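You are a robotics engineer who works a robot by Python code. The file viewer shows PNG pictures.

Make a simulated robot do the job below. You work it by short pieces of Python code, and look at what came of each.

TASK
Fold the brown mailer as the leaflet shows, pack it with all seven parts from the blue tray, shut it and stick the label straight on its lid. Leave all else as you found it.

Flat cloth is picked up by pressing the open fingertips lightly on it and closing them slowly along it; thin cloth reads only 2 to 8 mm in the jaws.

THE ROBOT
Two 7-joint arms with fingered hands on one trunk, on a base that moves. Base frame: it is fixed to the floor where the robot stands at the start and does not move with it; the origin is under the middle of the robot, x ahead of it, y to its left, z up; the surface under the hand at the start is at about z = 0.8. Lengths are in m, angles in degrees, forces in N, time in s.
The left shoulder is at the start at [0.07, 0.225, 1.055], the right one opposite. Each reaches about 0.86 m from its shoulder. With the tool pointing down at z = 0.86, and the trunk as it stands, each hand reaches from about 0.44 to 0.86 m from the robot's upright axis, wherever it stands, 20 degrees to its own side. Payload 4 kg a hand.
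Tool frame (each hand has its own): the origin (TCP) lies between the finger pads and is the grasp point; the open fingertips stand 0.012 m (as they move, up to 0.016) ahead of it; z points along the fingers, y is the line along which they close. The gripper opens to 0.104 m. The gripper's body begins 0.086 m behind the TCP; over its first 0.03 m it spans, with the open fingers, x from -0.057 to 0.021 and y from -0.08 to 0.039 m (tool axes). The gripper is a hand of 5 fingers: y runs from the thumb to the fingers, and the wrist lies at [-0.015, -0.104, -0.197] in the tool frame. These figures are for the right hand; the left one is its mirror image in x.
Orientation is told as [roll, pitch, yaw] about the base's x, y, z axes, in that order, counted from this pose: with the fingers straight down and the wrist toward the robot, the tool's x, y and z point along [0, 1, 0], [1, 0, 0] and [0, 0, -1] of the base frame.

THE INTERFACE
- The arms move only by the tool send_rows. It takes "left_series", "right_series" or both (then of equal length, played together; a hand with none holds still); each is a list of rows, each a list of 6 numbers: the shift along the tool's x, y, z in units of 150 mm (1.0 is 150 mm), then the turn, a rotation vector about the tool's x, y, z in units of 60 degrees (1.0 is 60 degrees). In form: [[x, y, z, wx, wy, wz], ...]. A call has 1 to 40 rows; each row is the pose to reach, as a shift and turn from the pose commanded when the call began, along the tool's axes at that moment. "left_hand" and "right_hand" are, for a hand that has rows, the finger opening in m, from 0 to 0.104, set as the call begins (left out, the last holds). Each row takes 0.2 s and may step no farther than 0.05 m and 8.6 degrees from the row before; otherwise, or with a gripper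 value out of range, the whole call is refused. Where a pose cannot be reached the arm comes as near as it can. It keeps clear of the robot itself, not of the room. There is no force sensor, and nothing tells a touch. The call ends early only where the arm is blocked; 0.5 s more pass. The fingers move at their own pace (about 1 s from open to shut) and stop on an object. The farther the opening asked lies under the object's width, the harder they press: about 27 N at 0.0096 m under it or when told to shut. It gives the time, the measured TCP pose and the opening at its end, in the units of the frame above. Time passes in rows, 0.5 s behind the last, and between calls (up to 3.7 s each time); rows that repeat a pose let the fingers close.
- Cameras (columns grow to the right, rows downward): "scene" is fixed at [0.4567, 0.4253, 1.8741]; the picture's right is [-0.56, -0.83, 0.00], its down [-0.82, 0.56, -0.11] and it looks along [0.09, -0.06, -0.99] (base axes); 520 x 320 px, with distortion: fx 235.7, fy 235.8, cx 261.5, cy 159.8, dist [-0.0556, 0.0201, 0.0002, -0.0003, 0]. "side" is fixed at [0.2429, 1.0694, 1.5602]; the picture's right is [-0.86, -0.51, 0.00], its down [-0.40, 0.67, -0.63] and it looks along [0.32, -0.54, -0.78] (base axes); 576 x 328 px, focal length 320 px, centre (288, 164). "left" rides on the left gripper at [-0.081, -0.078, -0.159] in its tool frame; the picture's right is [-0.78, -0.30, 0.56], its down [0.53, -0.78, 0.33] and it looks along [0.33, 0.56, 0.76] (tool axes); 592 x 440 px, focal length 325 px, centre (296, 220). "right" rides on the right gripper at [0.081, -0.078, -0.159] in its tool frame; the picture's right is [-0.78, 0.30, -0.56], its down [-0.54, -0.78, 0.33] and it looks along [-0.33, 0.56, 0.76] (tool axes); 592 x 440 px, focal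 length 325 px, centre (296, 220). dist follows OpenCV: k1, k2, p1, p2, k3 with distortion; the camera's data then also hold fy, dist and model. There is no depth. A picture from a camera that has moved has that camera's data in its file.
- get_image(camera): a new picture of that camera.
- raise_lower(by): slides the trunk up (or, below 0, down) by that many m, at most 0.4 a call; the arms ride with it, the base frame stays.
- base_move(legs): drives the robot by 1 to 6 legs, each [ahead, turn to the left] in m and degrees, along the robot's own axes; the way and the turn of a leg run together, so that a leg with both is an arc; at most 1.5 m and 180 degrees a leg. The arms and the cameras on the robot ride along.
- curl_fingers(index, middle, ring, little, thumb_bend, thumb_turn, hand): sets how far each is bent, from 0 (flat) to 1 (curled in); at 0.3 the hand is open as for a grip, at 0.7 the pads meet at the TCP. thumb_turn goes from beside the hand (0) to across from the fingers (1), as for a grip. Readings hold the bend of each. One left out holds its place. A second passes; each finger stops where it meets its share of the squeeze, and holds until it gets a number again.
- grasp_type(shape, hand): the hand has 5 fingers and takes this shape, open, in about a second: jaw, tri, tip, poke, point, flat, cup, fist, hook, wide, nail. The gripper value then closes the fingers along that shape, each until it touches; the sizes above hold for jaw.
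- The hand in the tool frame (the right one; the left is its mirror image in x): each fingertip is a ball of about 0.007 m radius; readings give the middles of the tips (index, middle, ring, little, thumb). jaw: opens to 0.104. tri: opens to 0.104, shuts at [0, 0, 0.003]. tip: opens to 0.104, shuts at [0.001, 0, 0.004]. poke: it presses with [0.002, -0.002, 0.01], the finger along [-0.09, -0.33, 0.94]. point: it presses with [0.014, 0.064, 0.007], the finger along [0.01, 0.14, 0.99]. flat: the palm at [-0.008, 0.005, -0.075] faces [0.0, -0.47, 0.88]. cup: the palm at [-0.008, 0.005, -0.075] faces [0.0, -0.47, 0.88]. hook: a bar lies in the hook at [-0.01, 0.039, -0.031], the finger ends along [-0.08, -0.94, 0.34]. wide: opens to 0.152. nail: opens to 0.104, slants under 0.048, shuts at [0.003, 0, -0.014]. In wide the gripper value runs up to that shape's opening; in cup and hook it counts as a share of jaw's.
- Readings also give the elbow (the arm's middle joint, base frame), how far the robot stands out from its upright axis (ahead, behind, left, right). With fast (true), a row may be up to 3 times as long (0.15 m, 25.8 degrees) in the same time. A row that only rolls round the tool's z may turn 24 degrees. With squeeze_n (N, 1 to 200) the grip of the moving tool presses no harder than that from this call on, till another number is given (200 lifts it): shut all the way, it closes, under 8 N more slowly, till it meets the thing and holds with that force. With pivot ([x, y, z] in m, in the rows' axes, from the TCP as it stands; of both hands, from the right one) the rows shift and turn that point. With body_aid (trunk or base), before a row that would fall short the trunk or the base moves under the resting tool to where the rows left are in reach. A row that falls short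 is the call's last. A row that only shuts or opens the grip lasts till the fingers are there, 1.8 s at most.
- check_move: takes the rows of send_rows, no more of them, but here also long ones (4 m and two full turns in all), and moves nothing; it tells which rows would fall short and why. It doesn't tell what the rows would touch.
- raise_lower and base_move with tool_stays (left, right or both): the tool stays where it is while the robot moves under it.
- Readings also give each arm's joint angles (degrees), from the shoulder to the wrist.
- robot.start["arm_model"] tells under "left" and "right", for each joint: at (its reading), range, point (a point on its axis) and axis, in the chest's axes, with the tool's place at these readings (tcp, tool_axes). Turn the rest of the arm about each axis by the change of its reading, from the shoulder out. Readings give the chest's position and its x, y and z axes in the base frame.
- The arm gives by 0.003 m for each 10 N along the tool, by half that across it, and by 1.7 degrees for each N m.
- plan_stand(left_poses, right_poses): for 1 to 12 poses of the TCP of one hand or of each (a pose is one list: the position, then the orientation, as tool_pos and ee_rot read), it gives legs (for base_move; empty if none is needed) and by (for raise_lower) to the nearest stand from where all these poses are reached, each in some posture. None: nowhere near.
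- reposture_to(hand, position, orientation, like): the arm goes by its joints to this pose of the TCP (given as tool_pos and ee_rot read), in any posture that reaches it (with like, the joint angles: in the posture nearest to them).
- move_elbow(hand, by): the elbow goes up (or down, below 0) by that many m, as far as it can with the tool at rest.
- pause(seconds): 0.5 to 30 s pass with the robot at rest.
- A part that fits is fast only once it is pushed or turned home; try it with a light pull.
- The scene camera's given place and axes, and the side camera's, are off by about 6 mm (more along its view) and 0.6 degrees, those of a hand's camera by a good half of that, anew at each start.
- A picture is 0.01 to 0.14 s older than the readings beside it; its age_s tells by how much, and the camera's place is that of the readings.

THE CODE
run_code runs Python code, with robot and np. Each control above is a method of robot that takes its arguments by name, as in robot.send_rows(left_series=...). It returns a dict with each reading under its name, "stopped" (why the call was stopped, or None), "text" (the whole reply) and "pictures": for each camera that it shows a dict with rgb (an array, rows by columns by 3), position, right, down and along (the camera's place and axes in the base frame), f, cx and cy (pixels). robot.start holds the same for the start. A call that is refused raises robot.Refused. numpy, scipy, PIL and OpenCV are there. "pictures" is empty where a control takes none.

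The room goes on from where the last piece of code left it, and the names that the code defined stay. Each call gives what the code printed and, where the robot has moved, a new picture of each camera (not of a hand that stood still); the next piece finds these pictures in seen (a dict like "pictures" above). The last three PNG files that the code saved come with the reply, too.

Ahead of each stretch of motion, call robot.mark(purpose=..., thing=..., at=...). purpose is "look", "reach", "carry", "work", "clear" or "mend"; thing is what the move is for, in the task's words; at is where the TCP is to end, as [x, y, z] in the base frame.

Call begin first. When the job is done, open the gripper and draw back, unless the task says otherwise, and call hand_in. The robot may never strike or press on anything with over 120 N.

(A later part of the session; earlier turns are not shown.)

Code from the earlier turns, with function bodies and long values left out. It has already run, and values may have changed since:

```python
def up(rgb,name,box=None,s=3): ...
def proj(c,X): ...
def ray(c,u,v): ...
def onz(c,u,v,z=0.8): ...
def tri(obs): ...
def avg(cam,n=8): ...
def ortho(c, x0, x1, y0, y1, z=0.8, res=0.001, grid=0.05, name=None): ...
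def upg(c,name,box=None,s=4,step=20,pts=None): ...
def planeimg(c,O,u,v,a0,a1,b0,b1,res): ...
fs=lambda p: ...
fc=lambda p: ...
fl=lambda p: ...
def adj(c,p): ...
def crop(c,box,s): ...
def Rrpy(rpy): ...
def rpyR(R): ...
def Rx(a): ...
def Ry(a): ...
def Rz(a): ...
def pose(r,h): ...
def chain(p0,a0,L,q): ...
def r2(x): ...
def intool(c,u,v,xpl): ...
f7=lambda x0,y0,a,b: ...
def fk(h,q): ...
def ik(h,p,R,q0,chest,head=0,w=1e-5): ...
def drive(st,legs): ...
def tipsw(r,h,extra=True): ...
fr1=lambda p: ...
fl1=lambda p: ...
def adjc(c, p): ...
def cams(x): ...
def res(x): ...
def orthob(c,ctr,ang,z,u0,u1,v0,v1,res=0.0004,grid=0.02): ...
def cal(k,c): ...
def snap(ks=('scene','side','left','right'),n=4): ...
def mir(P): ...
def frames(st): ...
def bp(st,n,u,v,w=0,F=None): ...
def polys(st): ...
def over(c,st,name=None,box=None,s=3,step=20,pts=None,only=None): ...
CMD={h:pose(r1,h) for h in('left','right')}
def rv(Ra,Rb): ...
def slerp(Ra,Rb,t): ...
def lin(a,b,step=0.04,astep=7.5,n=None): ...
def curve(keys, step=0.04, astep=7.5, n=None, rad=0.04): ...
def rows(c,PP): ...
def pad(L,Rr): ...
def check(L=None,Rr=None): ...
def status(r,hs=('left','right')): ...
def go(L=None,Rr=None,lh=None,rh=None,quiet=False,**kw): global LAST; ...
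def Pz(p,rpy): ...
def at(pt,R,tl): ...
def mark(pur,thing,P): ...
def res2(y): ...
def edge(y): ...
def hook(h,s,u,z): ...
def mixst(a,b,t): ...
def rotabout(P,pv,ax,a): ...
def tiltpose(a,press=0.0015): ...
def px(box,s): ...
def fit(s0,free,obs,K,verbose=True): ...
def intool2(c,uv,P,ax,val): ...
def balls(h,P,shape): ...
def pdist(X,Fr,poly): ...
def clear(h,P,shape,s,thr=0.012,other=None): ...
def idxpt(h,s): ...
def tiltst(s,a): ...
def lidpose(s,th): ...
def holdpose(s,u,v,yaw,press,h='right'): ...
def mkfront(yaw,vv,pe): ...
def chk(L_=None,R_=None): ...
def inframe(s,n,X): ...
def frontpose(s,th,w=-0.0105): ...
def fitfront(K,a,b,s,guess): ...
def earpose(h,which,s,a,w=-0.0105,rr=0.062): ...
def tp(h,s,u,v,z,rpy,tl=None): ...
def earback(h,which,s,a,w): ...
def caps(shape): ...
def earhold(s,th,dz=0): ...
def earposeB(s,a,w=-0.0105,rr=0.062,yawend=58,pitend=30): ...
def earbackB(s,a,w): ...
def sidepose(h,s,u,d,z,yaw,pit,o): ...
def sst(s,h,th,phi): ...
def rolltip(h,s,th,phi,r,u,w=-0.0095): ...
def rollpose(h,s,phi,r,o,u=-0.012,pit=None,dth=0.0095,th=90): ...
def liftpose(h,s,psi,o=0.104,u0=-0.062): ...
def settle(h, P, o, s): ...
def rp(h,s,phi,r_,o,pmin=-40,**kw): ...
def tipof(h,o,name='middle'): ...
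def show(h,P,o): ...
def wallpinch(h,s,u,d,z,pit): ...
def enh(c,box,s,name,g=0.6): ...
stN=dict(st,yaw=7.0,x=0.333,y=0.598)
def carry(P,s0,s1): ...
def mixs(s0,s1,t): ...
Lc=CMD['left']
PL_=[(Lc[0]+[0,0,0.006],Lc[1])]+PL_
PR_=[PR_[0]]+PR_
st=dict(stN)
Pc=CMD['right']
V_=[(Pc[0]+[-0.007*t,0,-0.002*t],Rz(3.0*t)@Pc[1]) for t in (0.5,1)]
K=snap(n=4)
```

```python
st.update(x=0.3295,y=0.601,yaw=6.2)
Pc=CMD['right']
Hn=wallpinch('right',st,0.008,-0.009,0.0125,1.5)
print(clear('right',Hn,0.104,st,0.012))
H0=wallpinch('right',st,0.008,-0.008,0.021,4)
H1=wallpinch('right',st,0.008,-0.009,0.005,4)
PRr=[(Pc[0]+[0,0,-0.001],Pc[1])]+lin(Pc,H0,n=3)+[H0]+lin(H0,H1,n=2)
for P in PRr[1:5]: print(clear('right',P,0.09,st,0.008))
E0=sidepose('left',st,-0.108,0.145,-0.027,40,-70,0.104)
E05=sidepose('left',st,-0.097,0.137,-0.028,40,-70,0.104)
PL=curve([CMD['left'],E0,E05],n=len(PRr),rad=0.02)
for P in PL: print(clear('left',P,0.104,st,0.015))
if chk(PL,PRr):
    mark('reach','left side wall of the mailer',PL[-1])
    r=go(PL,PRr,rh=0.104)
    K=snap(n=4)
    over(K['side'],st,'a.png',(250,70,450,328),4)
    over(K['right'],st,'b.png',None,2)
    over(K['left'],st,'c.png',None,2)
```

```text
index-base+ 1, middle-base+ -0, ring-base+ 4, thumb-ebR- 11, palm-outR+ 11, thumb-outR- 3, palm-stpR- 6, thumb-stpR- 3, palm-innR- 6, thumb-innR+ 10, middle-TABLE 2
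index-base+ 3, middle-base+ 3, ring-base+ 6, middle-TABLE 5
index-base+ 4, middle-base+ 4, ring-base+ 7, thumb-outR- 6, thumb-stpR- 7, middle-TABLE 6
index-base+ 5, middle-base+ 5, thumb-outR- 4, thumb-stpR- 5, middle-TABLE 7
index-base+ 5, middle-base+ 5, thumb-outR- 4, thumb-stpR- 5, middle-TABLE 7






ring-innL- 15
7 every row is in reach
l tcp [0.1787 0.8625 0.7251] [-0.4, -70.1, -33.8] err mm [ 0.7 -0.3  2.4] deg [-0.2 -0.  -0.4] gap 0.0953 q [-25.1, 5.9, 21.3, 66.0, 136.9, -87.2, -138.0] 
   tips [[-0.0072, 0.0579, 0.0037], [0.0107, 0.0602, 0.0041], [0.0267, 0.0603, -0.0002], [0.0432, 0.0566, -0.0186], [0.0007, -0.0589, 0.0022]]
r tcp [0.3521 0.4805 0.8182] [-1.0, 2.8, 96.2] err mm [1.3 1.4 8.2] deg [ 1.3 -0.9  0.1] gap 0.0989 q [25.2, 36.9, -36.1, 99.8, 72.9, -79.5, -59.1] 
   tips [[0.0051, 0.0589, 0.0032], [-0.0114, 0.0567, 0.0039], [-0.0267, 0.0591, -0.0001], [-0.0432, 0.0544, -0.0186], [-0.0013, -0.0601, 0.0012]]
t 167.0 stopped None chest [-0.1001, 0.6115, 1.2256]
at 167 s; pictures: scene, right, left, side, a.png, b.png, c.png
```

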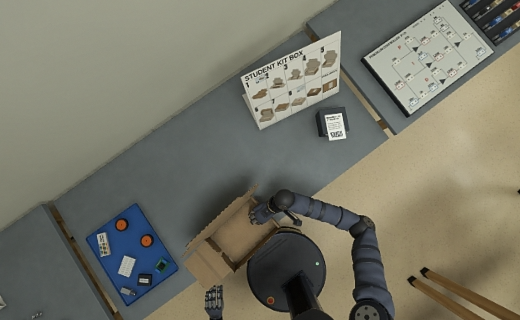

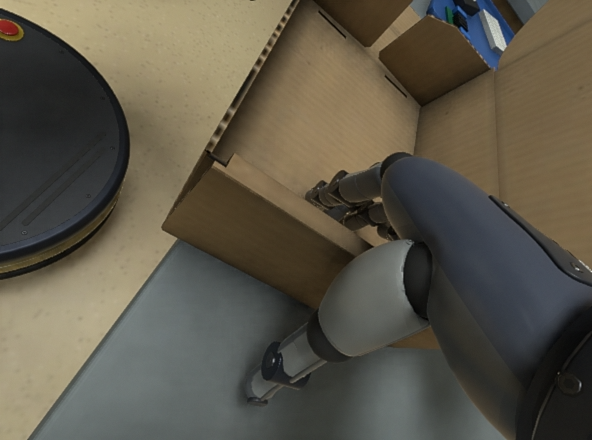

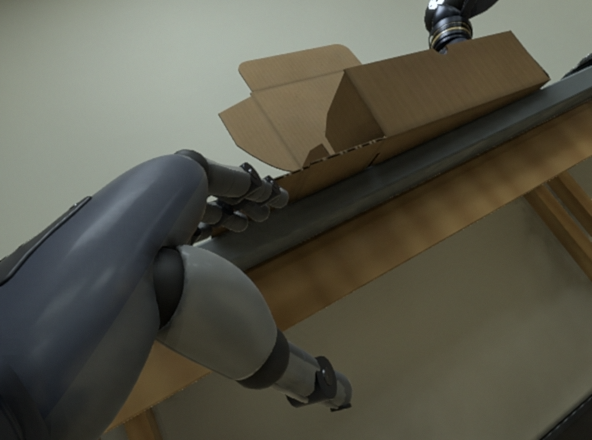

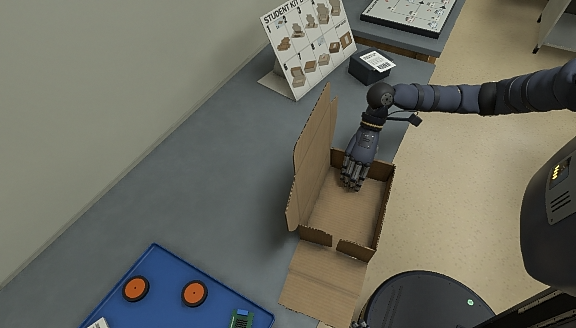

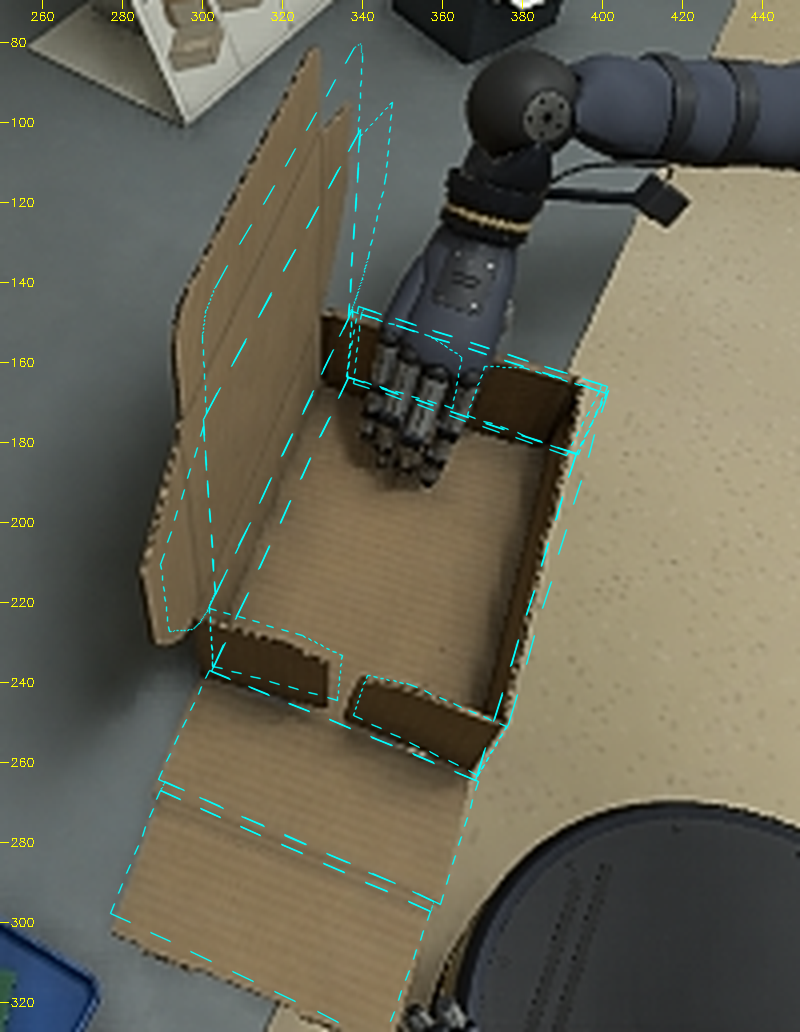

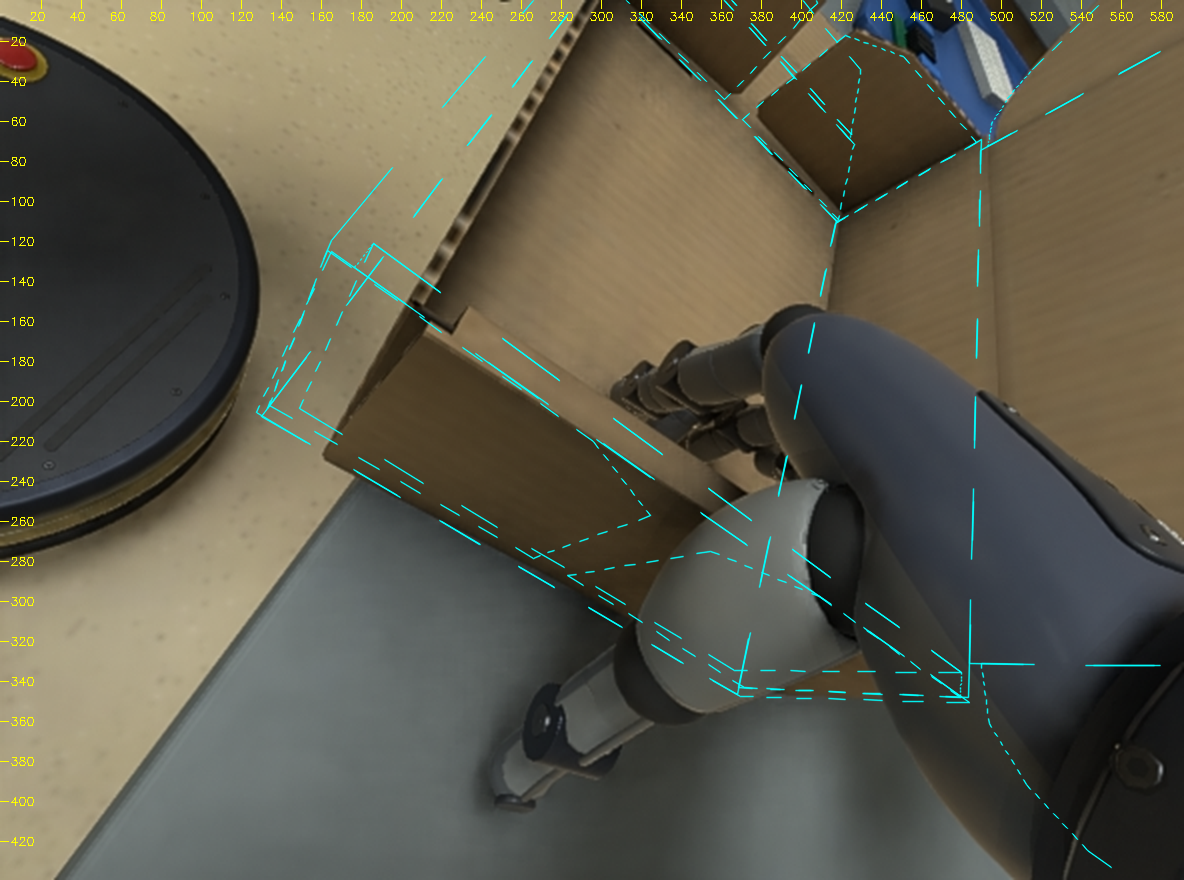

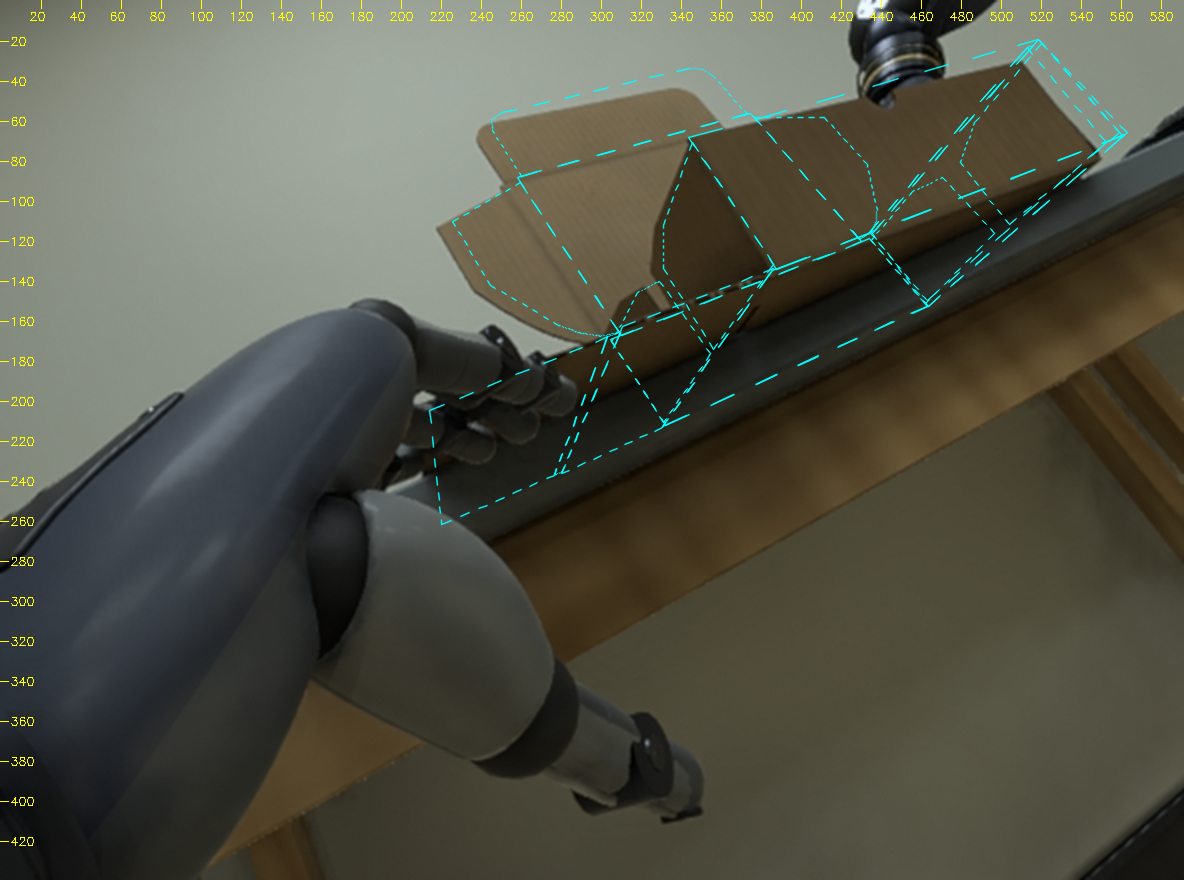

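```python
def PX(x0,y0,s): return lambda X,Y: np.array([X/s+x0-0.5,Y/s+y0-0.5])
g4=PX(250,70,4);g2=PX(0,0,2)
obs=[('side','innL',0.0805,0.293,g4(110,933)),('side','outL',-0.088,0.1325,g4(471,775)),('side','dustR',0.301,-0.19,g4(348,104)),('side','dustL',0.301,0.19,g4(142,572)),
('right','base',0.0865,0.13,g2(840,213)),('right','back',0.163,0.13,g2(987,143)),('right','front',-0.164,-0.13,g2(418,300)),
('left','front',-0.164,0.13,g2(691,140)),('left','front',-0.164,-0.13,g2(1021,64)),('left','dustL',0.301,0.19,g2(438,229)),('left','lid',0.331,0.121,g2(500,187)),('left','efL',-0.146,0.211,g2(654,272)),
('right','ebL',0.089,0.211,g2(757,115)),('right','ebL',0.146,0.211,g2(857,29)),('right','efL',-0.089,0.211,g2(733,95))]
st=fit(st,dict(x=0.02,y=0.02,yaw=5,front=4,back=4,lid=4,dustL=4,dustR=4,efL=6,ebL=6),obs,K)
over(K['side'],st,'a.png',(250,70,450,328),4)
over(K['right'],st,'b.png',None,2)
over(K['left'],st,'c.png',None,2)
for u,v in [(0.0805,0.298),(-0.082,0.26),(-0.0865,0),(-0.0865,-0.13)]:
    p=bp(st,'base',u,v);print(p.round(3),round(edge(p[1])-p[0],3))
```

```text
{'x': 0.3396, 'y': 0.607, 'yaw': 9.3, 'front': 86.6, 'back': 85.1, 'lid': -0.3, 'dustL': 4.3, 'dustR': -0.7, 'efL': 92.1, 'ebL': 93.6} res [0.9 1.2 0.8 1.6 1.  1.7 0.3 0.8 0.9 0.6 1.2 0.5 1.  0.8 0.6]
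[0.371 0.914 0.805] -0.098
[0.217 0.85  0.805] 0.058
[0.254 0.593 0.805] 0.028
[0.275 0.465 0.805] 0.011
at 167 s; pictures: a.png, b.png, c.png
```

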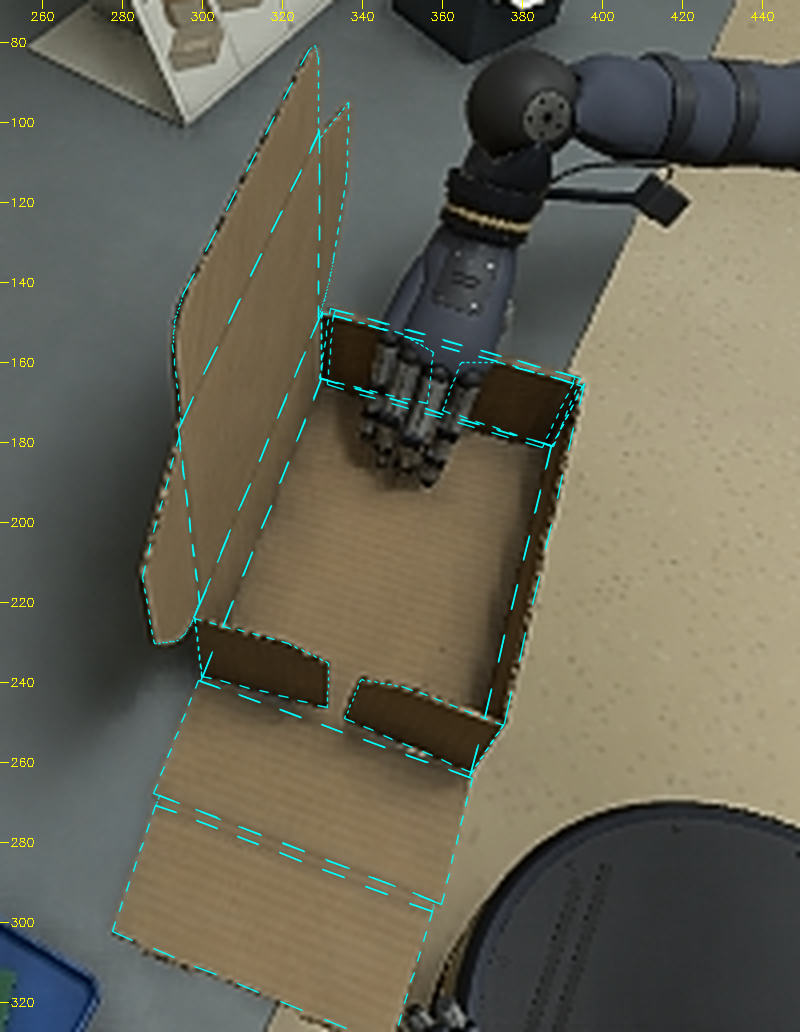

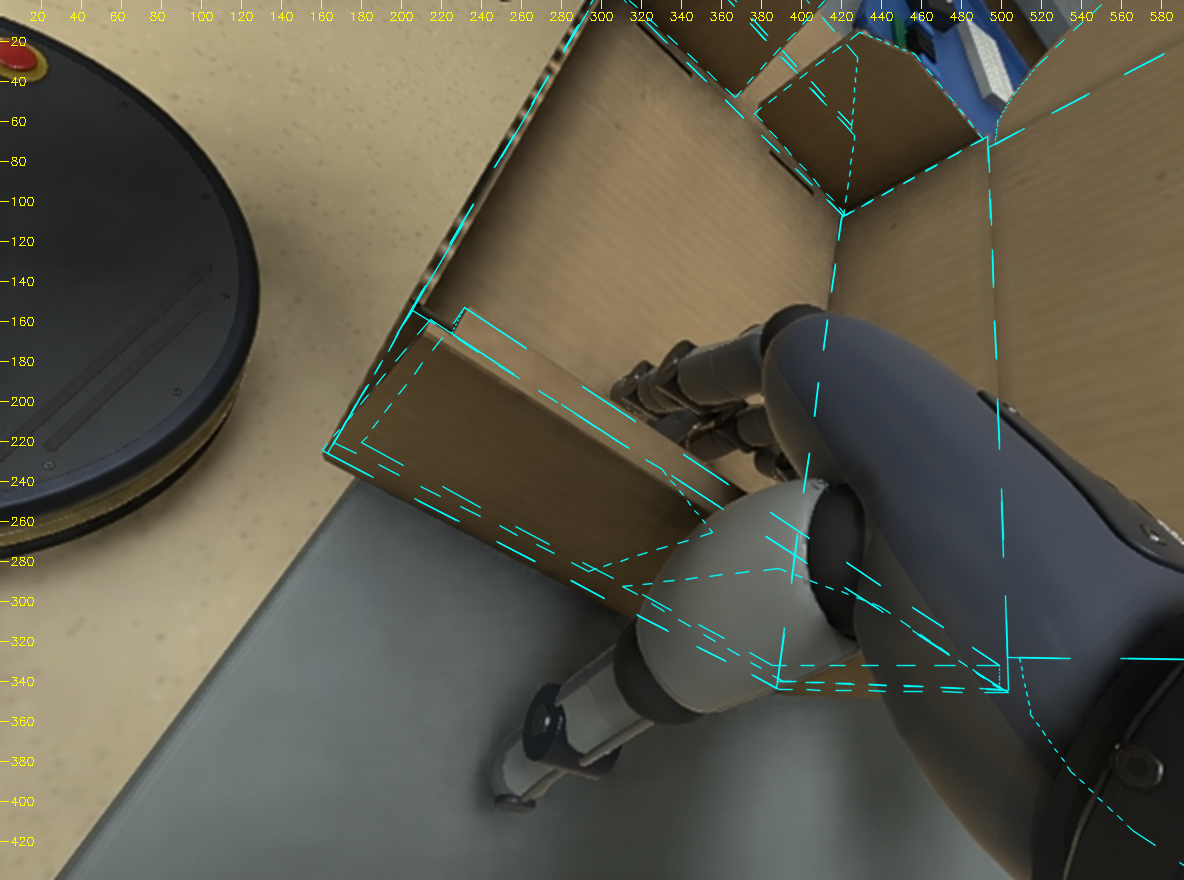

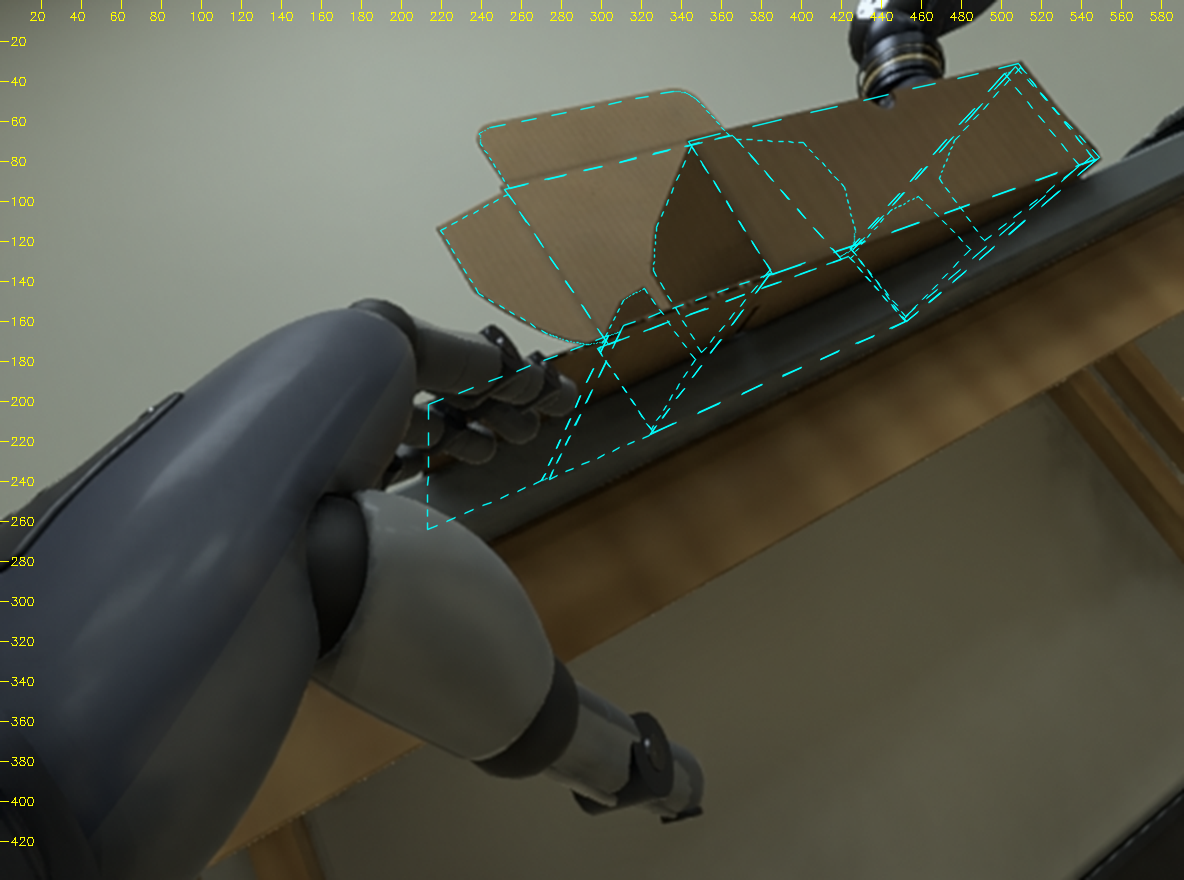

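```python
E1b=sidepose('left',st,-0.066,0.115,-0.029,40,-70,0.104)
CL=[liftpose('left',st,p) for p in (-5,5,16,28,40,52,63,74,85,95)]
P_=lin(CMD['left'],E1b,n=1)+CL
print(np.linalg.norm(E1b[0]-CMD['left'][0]))
for P in P_:
    z=settle('left',P,0.104,st)
    print(z,clear('left',P,0.104,sst(st,'left',*z),0.012,('right',CMD['right'],0.104)))
if chk(P_,None):
    mark('work','left side wall of the mailer',P_[-1])
    r=go(P_,None)
    K=snap(n=2)
    s3=sst(st,'left',90,22)
    over(K['side'],s3,'a.png',(250,70,450,328),4)
    over(K['right'],s3,'b.png',None,2)
    over(K['left'],s3,'c.png',None,2)
```

```text
0.03604213955824111
(np.float64(0.0), np.float64(0.0)) middle-innL- 5, ring-innL- 3
(np.float64(6.0), np.float64(4.0)) middle-innL- 2, ring-innL- 2
(np.float64(12.0), np.float64(8.0)) index-innL- 6, middle-innL- -0, ring-innL- 5
(np.float64(20.0), np.float64(13.333333333333332)) index-innL- 2, middle-innL- 1, ring-innL- 8
(np.float64(29.0), np.float64(19.333333333333336)) index-innL- -0, middle-innL- 3, ring-innL- 12
(np.float64(39.0), np.float64(26.0)) index-innL- 1, middle-innL- 6
(np.float64(48.0), 30.0) index-innL- -0, middle-innL- 4, ring-innL- 10
(np.float64(58.0), 30.0) index-innL- 0, middle-innL- 2, ring-innL- 7
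(np.float64(68.0), 30.0) index-innL- 0, middle-innL- 1, ring-innL- 5
(np.float64(79.0), 30.0) index-innL- 2, middle-innL- 1, ring-innL- 5
(np.float64(88.0), 30.0) index-innL- 1, middle-innL- -0, ring-innL- 3
11 every row is in reach
l tcp [0.2803 0.7701 0.8979] [-0.1, -41.9, -80.9] err mm [-1.8  1.8  2.2] deg [-0.6 -0.  -0.2] gap 0.0954 q [-2.3, 36.4, -7.8, 105.9, 111.6, -70.2, -79.2] 
   tips [[-0.0067, 0.0586, 0.0029], [0.0107, 0.057, 0.0039], [0.0267, 0.0603, -0.0002], [0.0432, 0.0566, -0.0186], [0.0007, -0.0589, 0.0022]]
r tcp [0.3521 0.4829 0.8174] [-1.0, 2.4, 96.2] err mm [1.3 3.8 7.4] deg [ 1.7 -0.8  0.1] gap 0.1004 q [25.1, 36.8, -36.0, 99.8, 73.1, -79.4, -59.2] 
   tips [[0.0059, 0.0583, 0.003], [-0.0112, 0.0607, 0.0037], [-0.0267, 0.0591, -0.0001], [-0.0432, 0.0544, -0.0186], [-0.0013, -0.0601, 0.0012]]
t 172.0 stopped None chest [-0.1007, 0.6122, 1.2262]
at 172 s; pictures: scene, left, side, a.png, b.png, c.png
```

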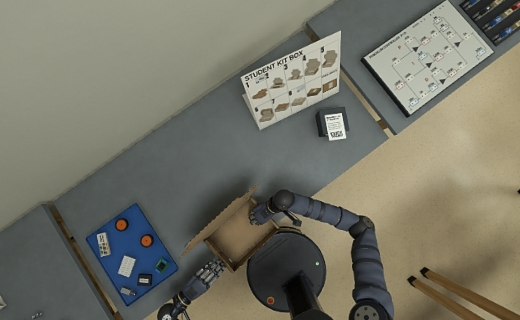

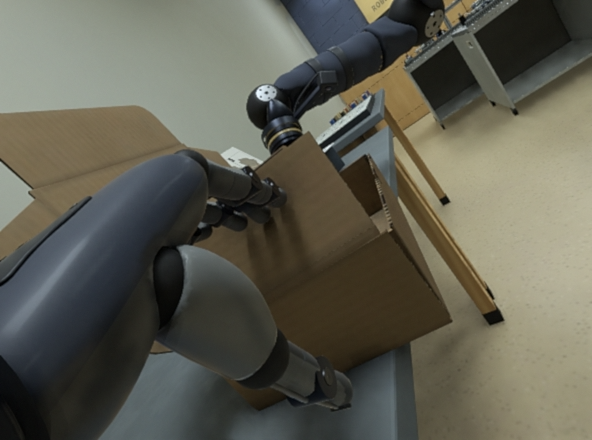

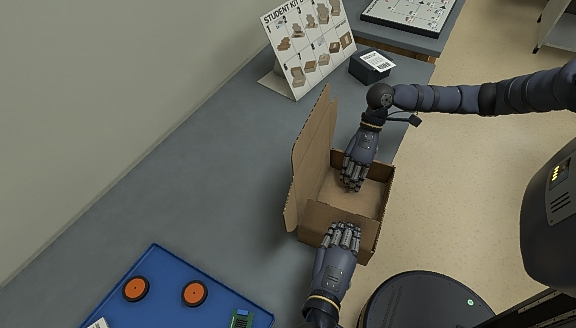

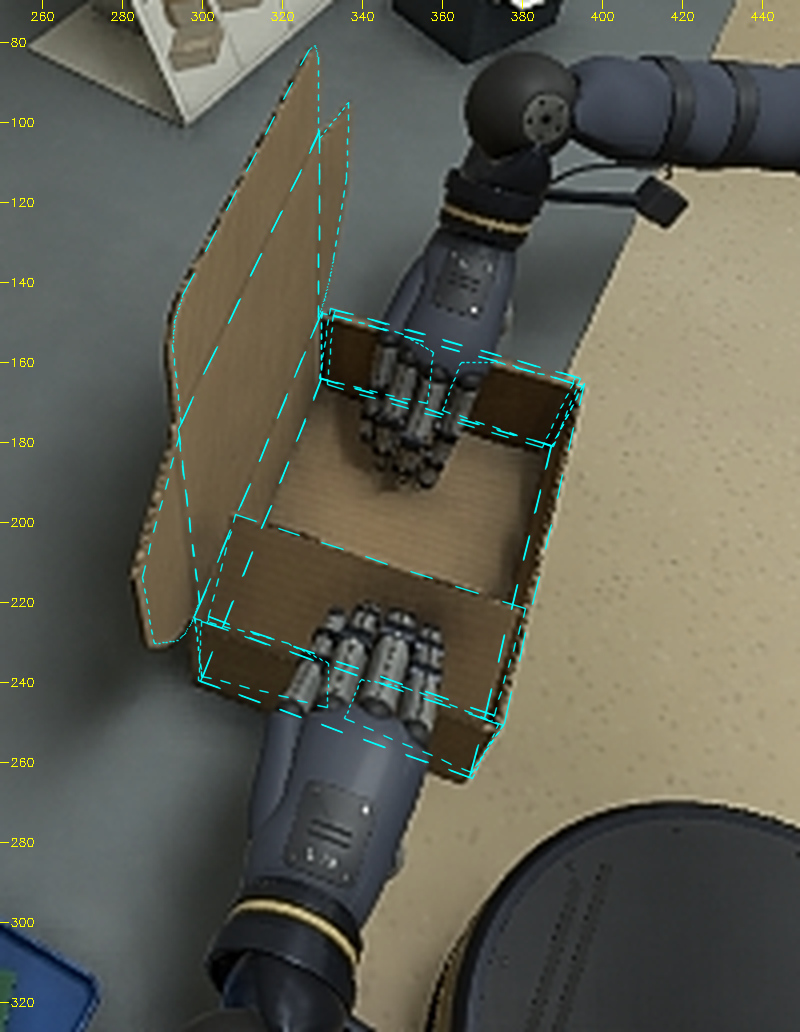

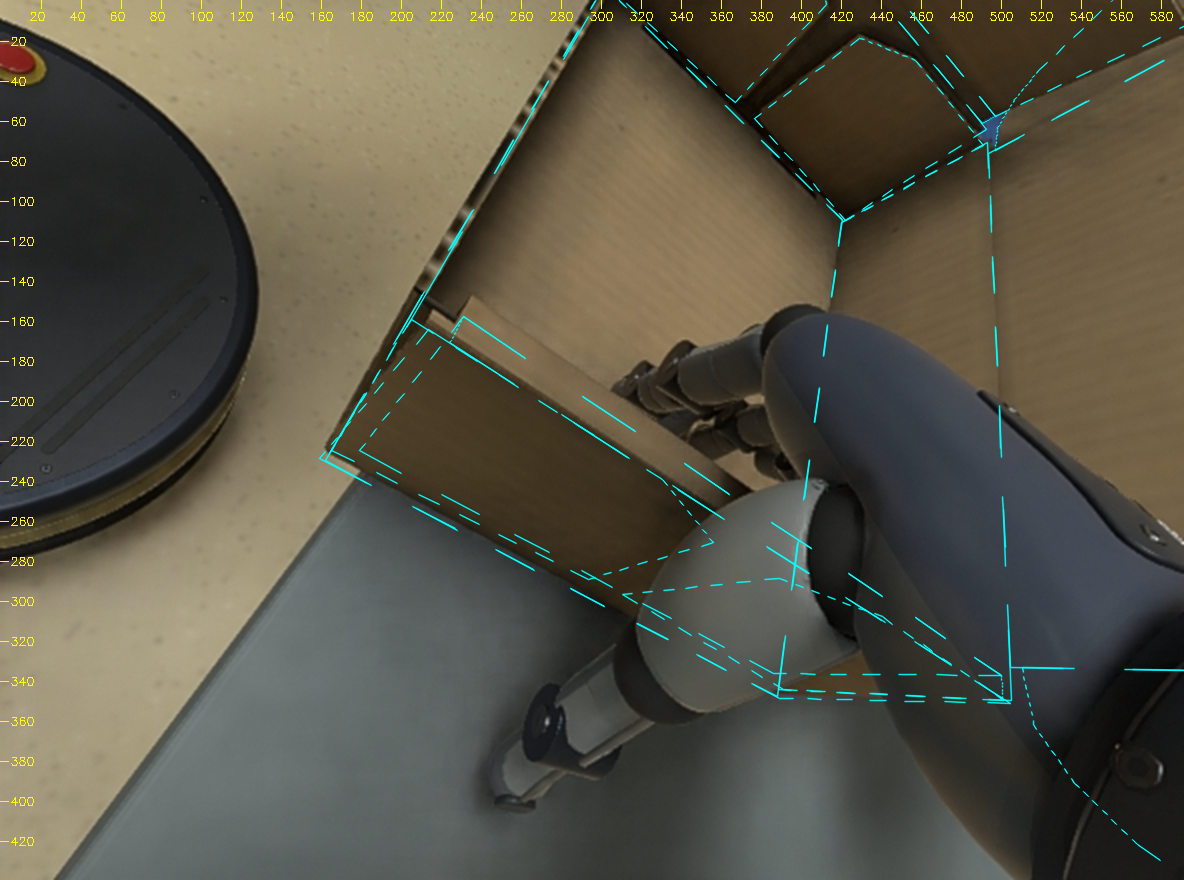

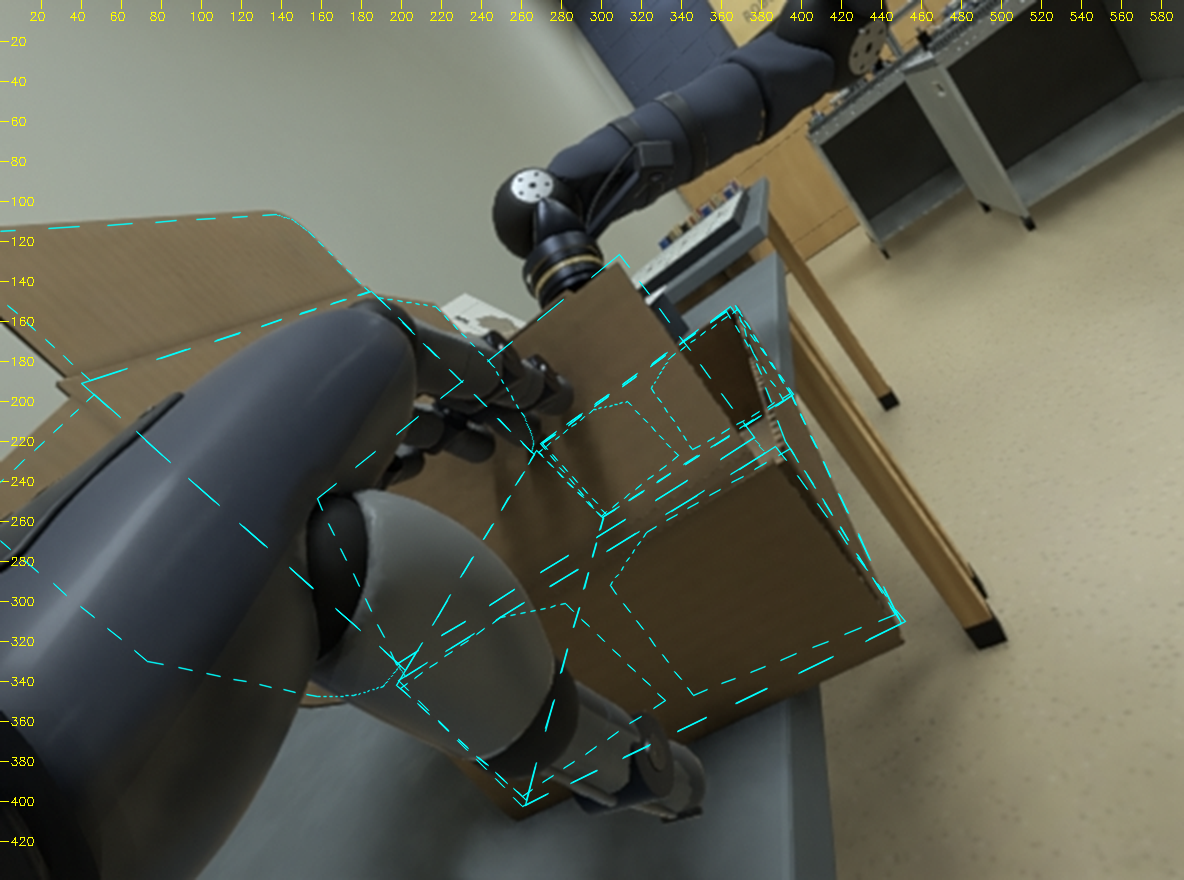

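```python
st.update(x=st['x']+0.002,y=st['y']+0.0025)
h='left'
A1=[rp(h,st,phi,r_,0.055,pm) for phi,r_,pm in [(28,0.048,-40),(40,0.048,-39),(53,0.047,-38),(66,0.047,-36),(79,0.047,-34),(91,0.047,-32),(102,0.048,-40),(112,0.051,-40)]]
A2=[rollpose(h,st,phi,r_,0.048,pit=p_) for phi,r_,p_ in [(121,0.049,-16),(130,0.055,-10),(139,0.061,-5)]]
A3=[rollpose(h,st,phi,r_,0.036,pit=p_) for phi,r_,p_ in [(153,0.062,-3),(157,0.067,-2)]]+[wallpinch(h,st,-0.0228,-0.0145,0.018,-2)]
for S,o in ((A1,0.055),(A2,0.048),(A3,0.036)):
    for P in S: show(h,P,o)
print(clear(h,A2[-1],0.048,sst(st,h,90,139),0.005,('right',CMD['right'],0.104)))
if chk(A1+A2+A3,None):
    mark('work','left side wall of the mailer',A3[-1])
    r=go(A1,None,lh=0.055)
    r=go(A2,None,lh=0.048)
    K=snap(n=2)
    s3=sst(st,'left',90,134)
    over(K['side'],s3,'a.png',(250,70,450,328),4)
    over(K['right'],s3,'b.png',None,2)
    over(K['left'],s3,'c.png',None,2)
```

```text
0.055 tip [-0.012   0.1169  0.1312] thumb [-0.0228  0.1714  0.087 ] [  0. -40. -81.]
0.055 tip [-0.012   0.1069  0.127 ] thumb [-0.0228  0.1622  0.0838] [ -0. -39. -81.]
0.055 tip [-0.012   0.098   0.1197] thumb [-0.0228  0.1541  0.0774] [ -0. -38. -81.]
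0.055 tip [-0.012   0.0902  0.1113] thumb [-0.0228  0.1477  0.071 ] [ -0. -36. -81.]
0.055 tip [-0.012   0.0844  0.1014] thumb [-0.0228  0.1433  0.0631] [  0. -34. -81.]
0.055 tip [-0.012   0.0811  0.0914] thumb [-0.0228  0.142   0.0565] [  0. -31. -81.]
0.055 tip [-0.012   0.0789  0.0816] thumb [-0.0228  0.142   0.0508] [  0. -27. -81.]
0.055 tip [-0.012   0.0767  0.0716] thumb [-0.0228  0.142   0.0458] [  0. -23. -81.]
0.048 tip [-0.012   0.0804  0.0644] thumb [-0.0228  0.1415  0.0481] [  0. -16. -81.]
0.048 tip [-0.012   0.0788  0.053 ] thumb [-0.0228  0.1412  0.0432] [  0. -10. -81.]
0.048 tip [-0.012   0.0797  0.0408] thumb [-0.0228  0.1428  0.0365] [  0.  -5. -81.]
0.036 tip [-0.012   0.0901  0.029 ] thumb [-0.0228  0.1413  0.0275] [  0.  -3. -81.]
0.036 tip [-0.012   0.0917  0.0217] thumb [-0.0228  0.1429  0.0211] [ -0.  -2. -81.]
0.036 tip [-0.012   0.0927  0.0149] thumb [-0.0228  0.1439  0.0143] [ -0.  -2. -81.]
thumb-efL- 5, thumb-outL- -0, thumb-stpL- 1, index-innL- -2, middle-innL- -2, ring-innL- 1
14 every row is in reach
l tcp [0.3008 0.715  0.8698] [-0.1, -23.3, -81.0] err mm [-0.6  0.4  2.8] deg [-0.8 -0.  -0.3] gap 0.0559 q [10.3, 35.4, -24.5, 110.5, 86.0, -65.3, -57.8] 
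   tips [[-0.0064, 0.035, 0.004], [0.0114, 0.0345, 0.0043], [0.0273, 0.0349, 0.0002], [0.0412, 0.0373, -0.012], [0.0005, -0.036, 0.003]]
r tcp [0.3514 0.4824 0.8173] [-1.0, 2.6, 96.2] err mm [0.6 3.3 7.3] deg [ 1.5 -0.8  0.1] gap 0.0995 q [25.2, 36.8, -36.0, 99.8, 73.0, -79.4, -59.1] 
   tips [[0.0058, 0.0589, 0.003], [-0.0107, 0.0568, 0.0041], [-0.0267, 0.0591, -0.0001], [-0.0432, 0.0544, -0.0186], [-0.0013, -0.0601, 0.0012]]
t 176.2 stopped None chest [-0.1002, 0.6112, 1.2253]
l tcp [0.3    0.716  0.8506] [0.3, -5.2, -80.8] err mm [-1.2  0.5  3.5] deg [-0.1 -0.3 -0. ] gap 0.0431 q [19.0, 34.5, -34.9, 113.4, 67.6, -73.2, -41.0] 
   tips [[-0.0057, 0.0295, 0.0046], [0.0113, 0.0304, 0.0045], [0.027, 0.0268, 0.0], [0.0435, 0.0276, -0.0121], [0.0005, -0.0277, 0.003]]
r tcp [0.3523 0.4815 0.8168] [-1.0, 2.6, 96.2] err mm [1.5 2.4 6.8] deg [ 1.5 -0.8  0.1] gap 0.1002 q [25.1, 36.9, -35.9, 99.8, 73.1, -79.4, -59.2] 
   tips [[0.0058, 0.0589, 0.003], [-0.0114, 0.0577, 0.0046], [-0.0267, 0.0591, -0.0001], [-0.0432, 0.0544, -0.0186], [-0.0013, -0.0601, 0.0012]]
t 177.3 stopped None chest [-0.1007, 0.6111, 1.2254]
at 177 s; pictures: scene, left, side, a.png, b.png, c.png
```

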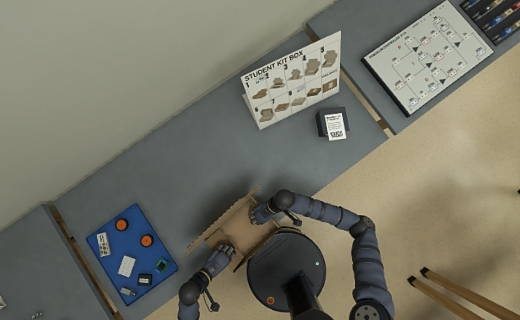

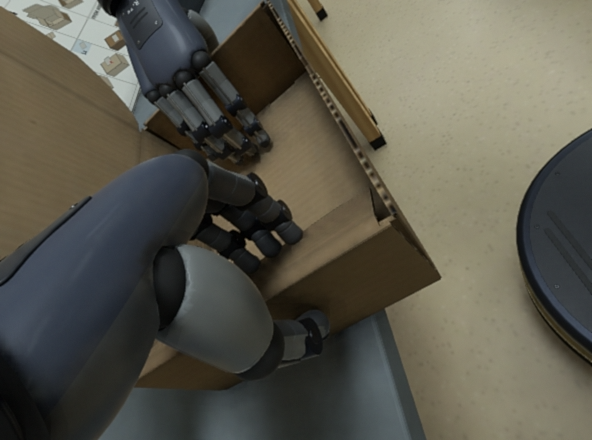

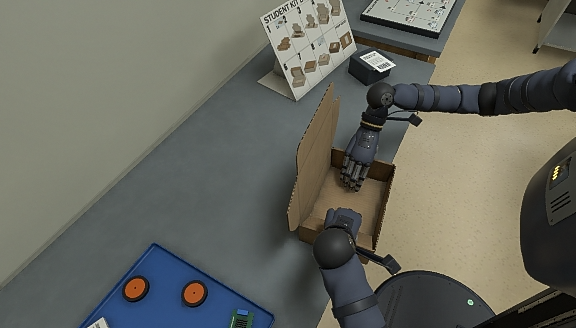

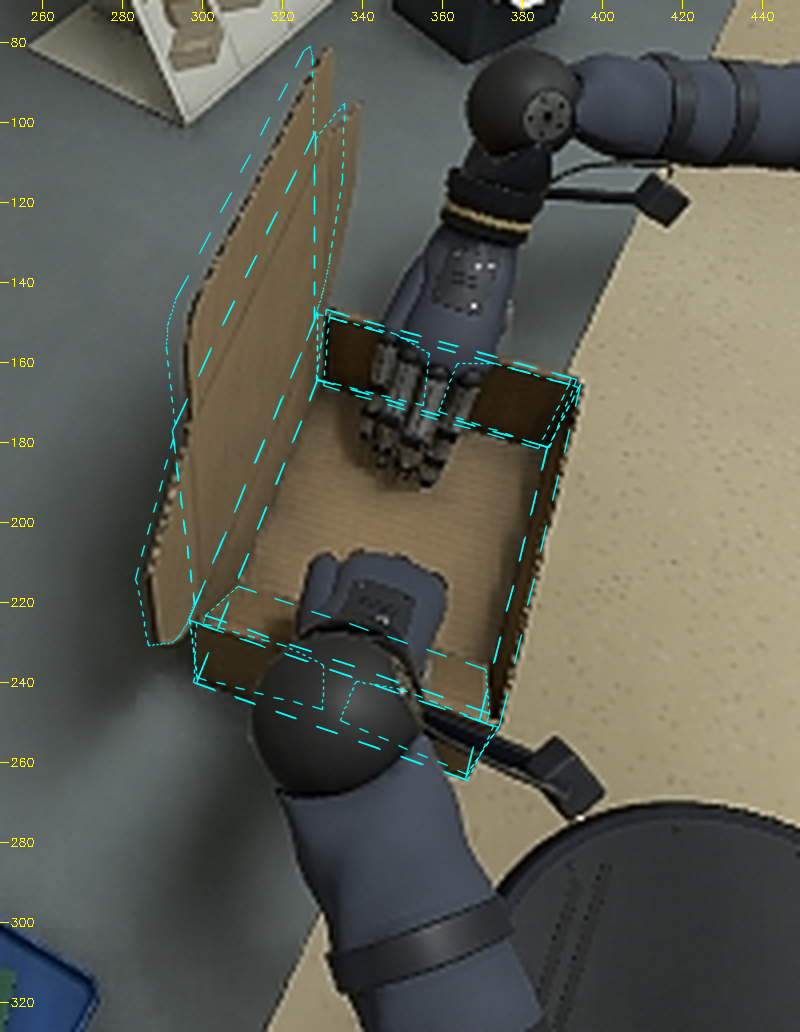

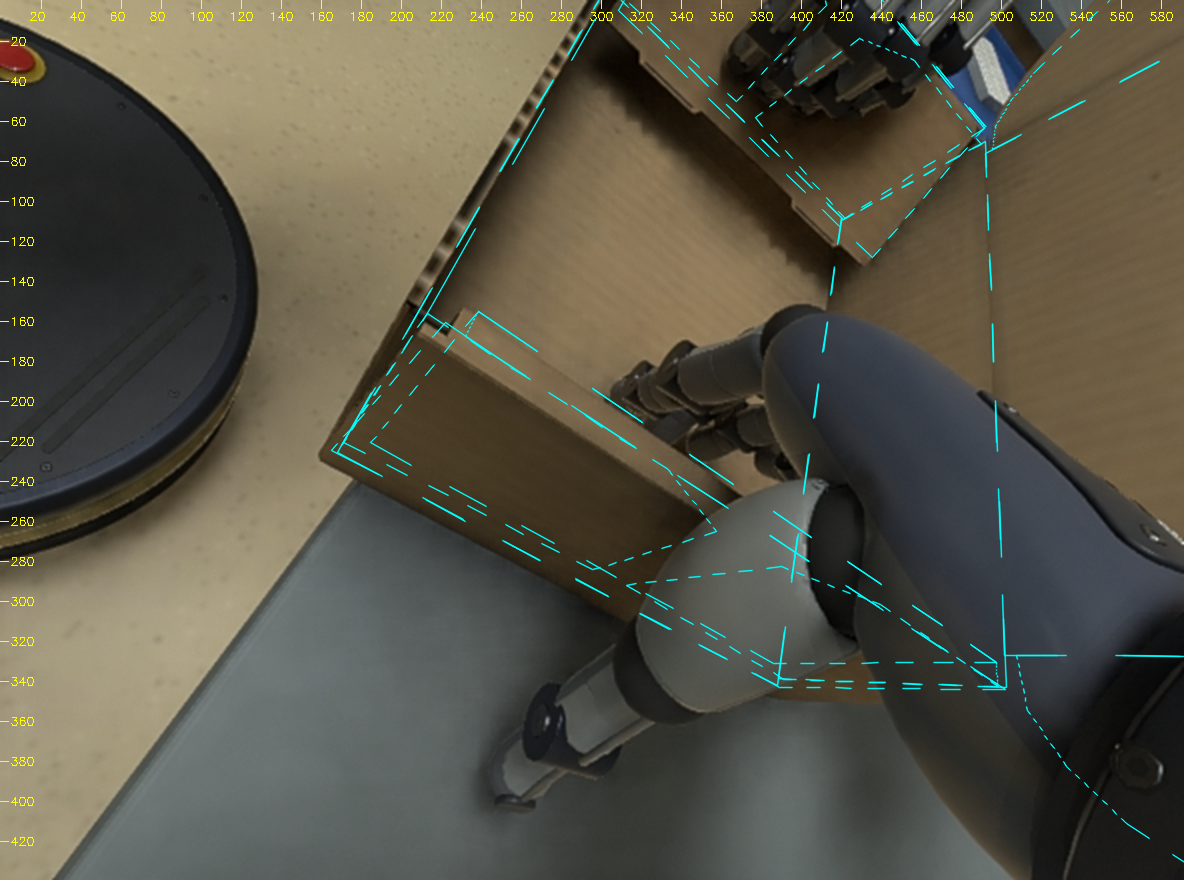

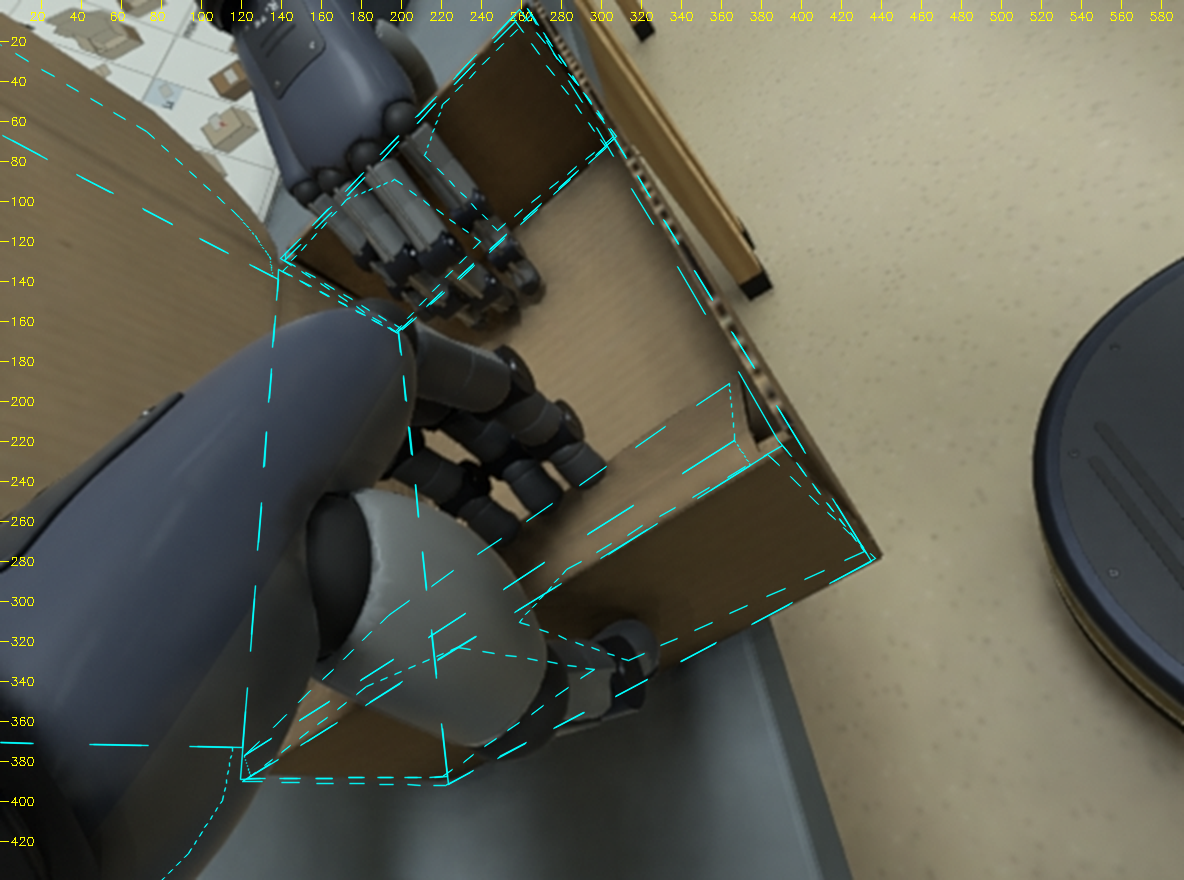

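```python
st.update(x=st['x']-0.002,y=st['y']-0.002,back=87)
A3=[rollpose(h,st,phi,r_,0.036,pit=p_) for phi,r_,p_ in [(153,0.062,-3),(157,0.067,-2)]]+[wallpinch(h,st,-0.0228,-0.0145,0.0165,-2)]
A4=[wallpinch(h,st,-0.0228,d,z,p_) for d,z,p_ in [(-0.011,0.017,-1),(-0.007,0.017,0),(-0.004,0.017,0),(-0.002,0.017,0),(0.0,0.017,-1),(0.002,0.0175,-3),(0.005,0.018,-4),(0.005,0.018,-4)]]
r=go(A3,None,lh=0.036)
if abs(pose(r,'left')[0][2]-CMD['left'][0][2])<0.0055:
    r=go(A4,None,lh=0.0,squeeze_n=200)
K=snap(n=4)
s3=sst(st,'left',90,180)
over(K['side'],s3,'a.png',(250,70,450,328),4)
enh(K['right'],(300,0,520,140),6,'b.png')
over(K['left'],s3,'c.png',None,2)
```

```text
l tcp [0.2966 0.7217 0.8252] [0.2, -2.0, -80.7] err mm [-1.5  1.5  3.7] deg [ 0.  -0.2  0. ] gap 0.0327 q [18.3, 34.3, -37.0, 111.5, 64.5, -72.7, -41.5] 
   tips [[-0.0046, 0.0223, 0.0055], [0.0117, 0.0233, 0.0028], [0.026, 0.0233, -0.0004], [0.0433, 0.0231, -0.0123], [-0.0015, -0.0209, 0.0022]]
r tcp [0.3517 0.4807 0.8174] [-1.0, 2.8, 96.1] err mm [0.9 1.6 7.4] deg [ 1.3 -0.9 -0. ] gap 0.0996 q [25.1, 37.0, -36.0, 99.8, 73.0, -79.5, -59.2] 
   tips [[0.0062, 0.0585, 0.0021], [-0.0115, 0.059, 0.0026], [-0.0267, 0.0591, -0.0001], [-0.0432, 0.0544, -0.0186], [-0.0013, -0.0601, 0.0012]]
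t 178.4 stopped None chest [-0.1005, 0.6113, 1.2253]
l tcp [0.2952 0.737  0.8249] [0.0, -4.2, -81.1] err mm [ 0.2 -2.5  1.9] deg [-0.2 -0.  -0.4] gap 0.0128 q [16.4, 37.0, -34.6, 111.2, 69.1, -70.9, -45.7] 
   tips [[-0.0048, 0.0111, 0.0032], [0.0117, 0.0118, 0.0029], [0.0281, 0.0138, -0.0013], [0.043, 0.0126, -0.0122], [-0.0006, -0.007, 0.0003]]
r tcp [0.3523 0.4835 0.8172] [-1.1, 2.4, 96.2] err mm [1.5 4.4 7.2] deg [ 1.7 -0.9  0.1] gap 0.0996 q [25.2, 36.7, -36.0, 99.8, 73.1, -79.4, -59.2] 
   tips [[0.0063, 0.0591, 0.0028], [-0.0108, 0.0572, 0.0039], [-0.0267, 0.0591, -0.0001], [-0.0432, 0.0544, -0.0186], [-0.0013, -0.0601, 0.0012]]
t 181.2 stopped None chest [-0.0999, 0.6115, 1.2253]
at 181 s; pictures: scene, left, side, a.png, b.png, c.png
```

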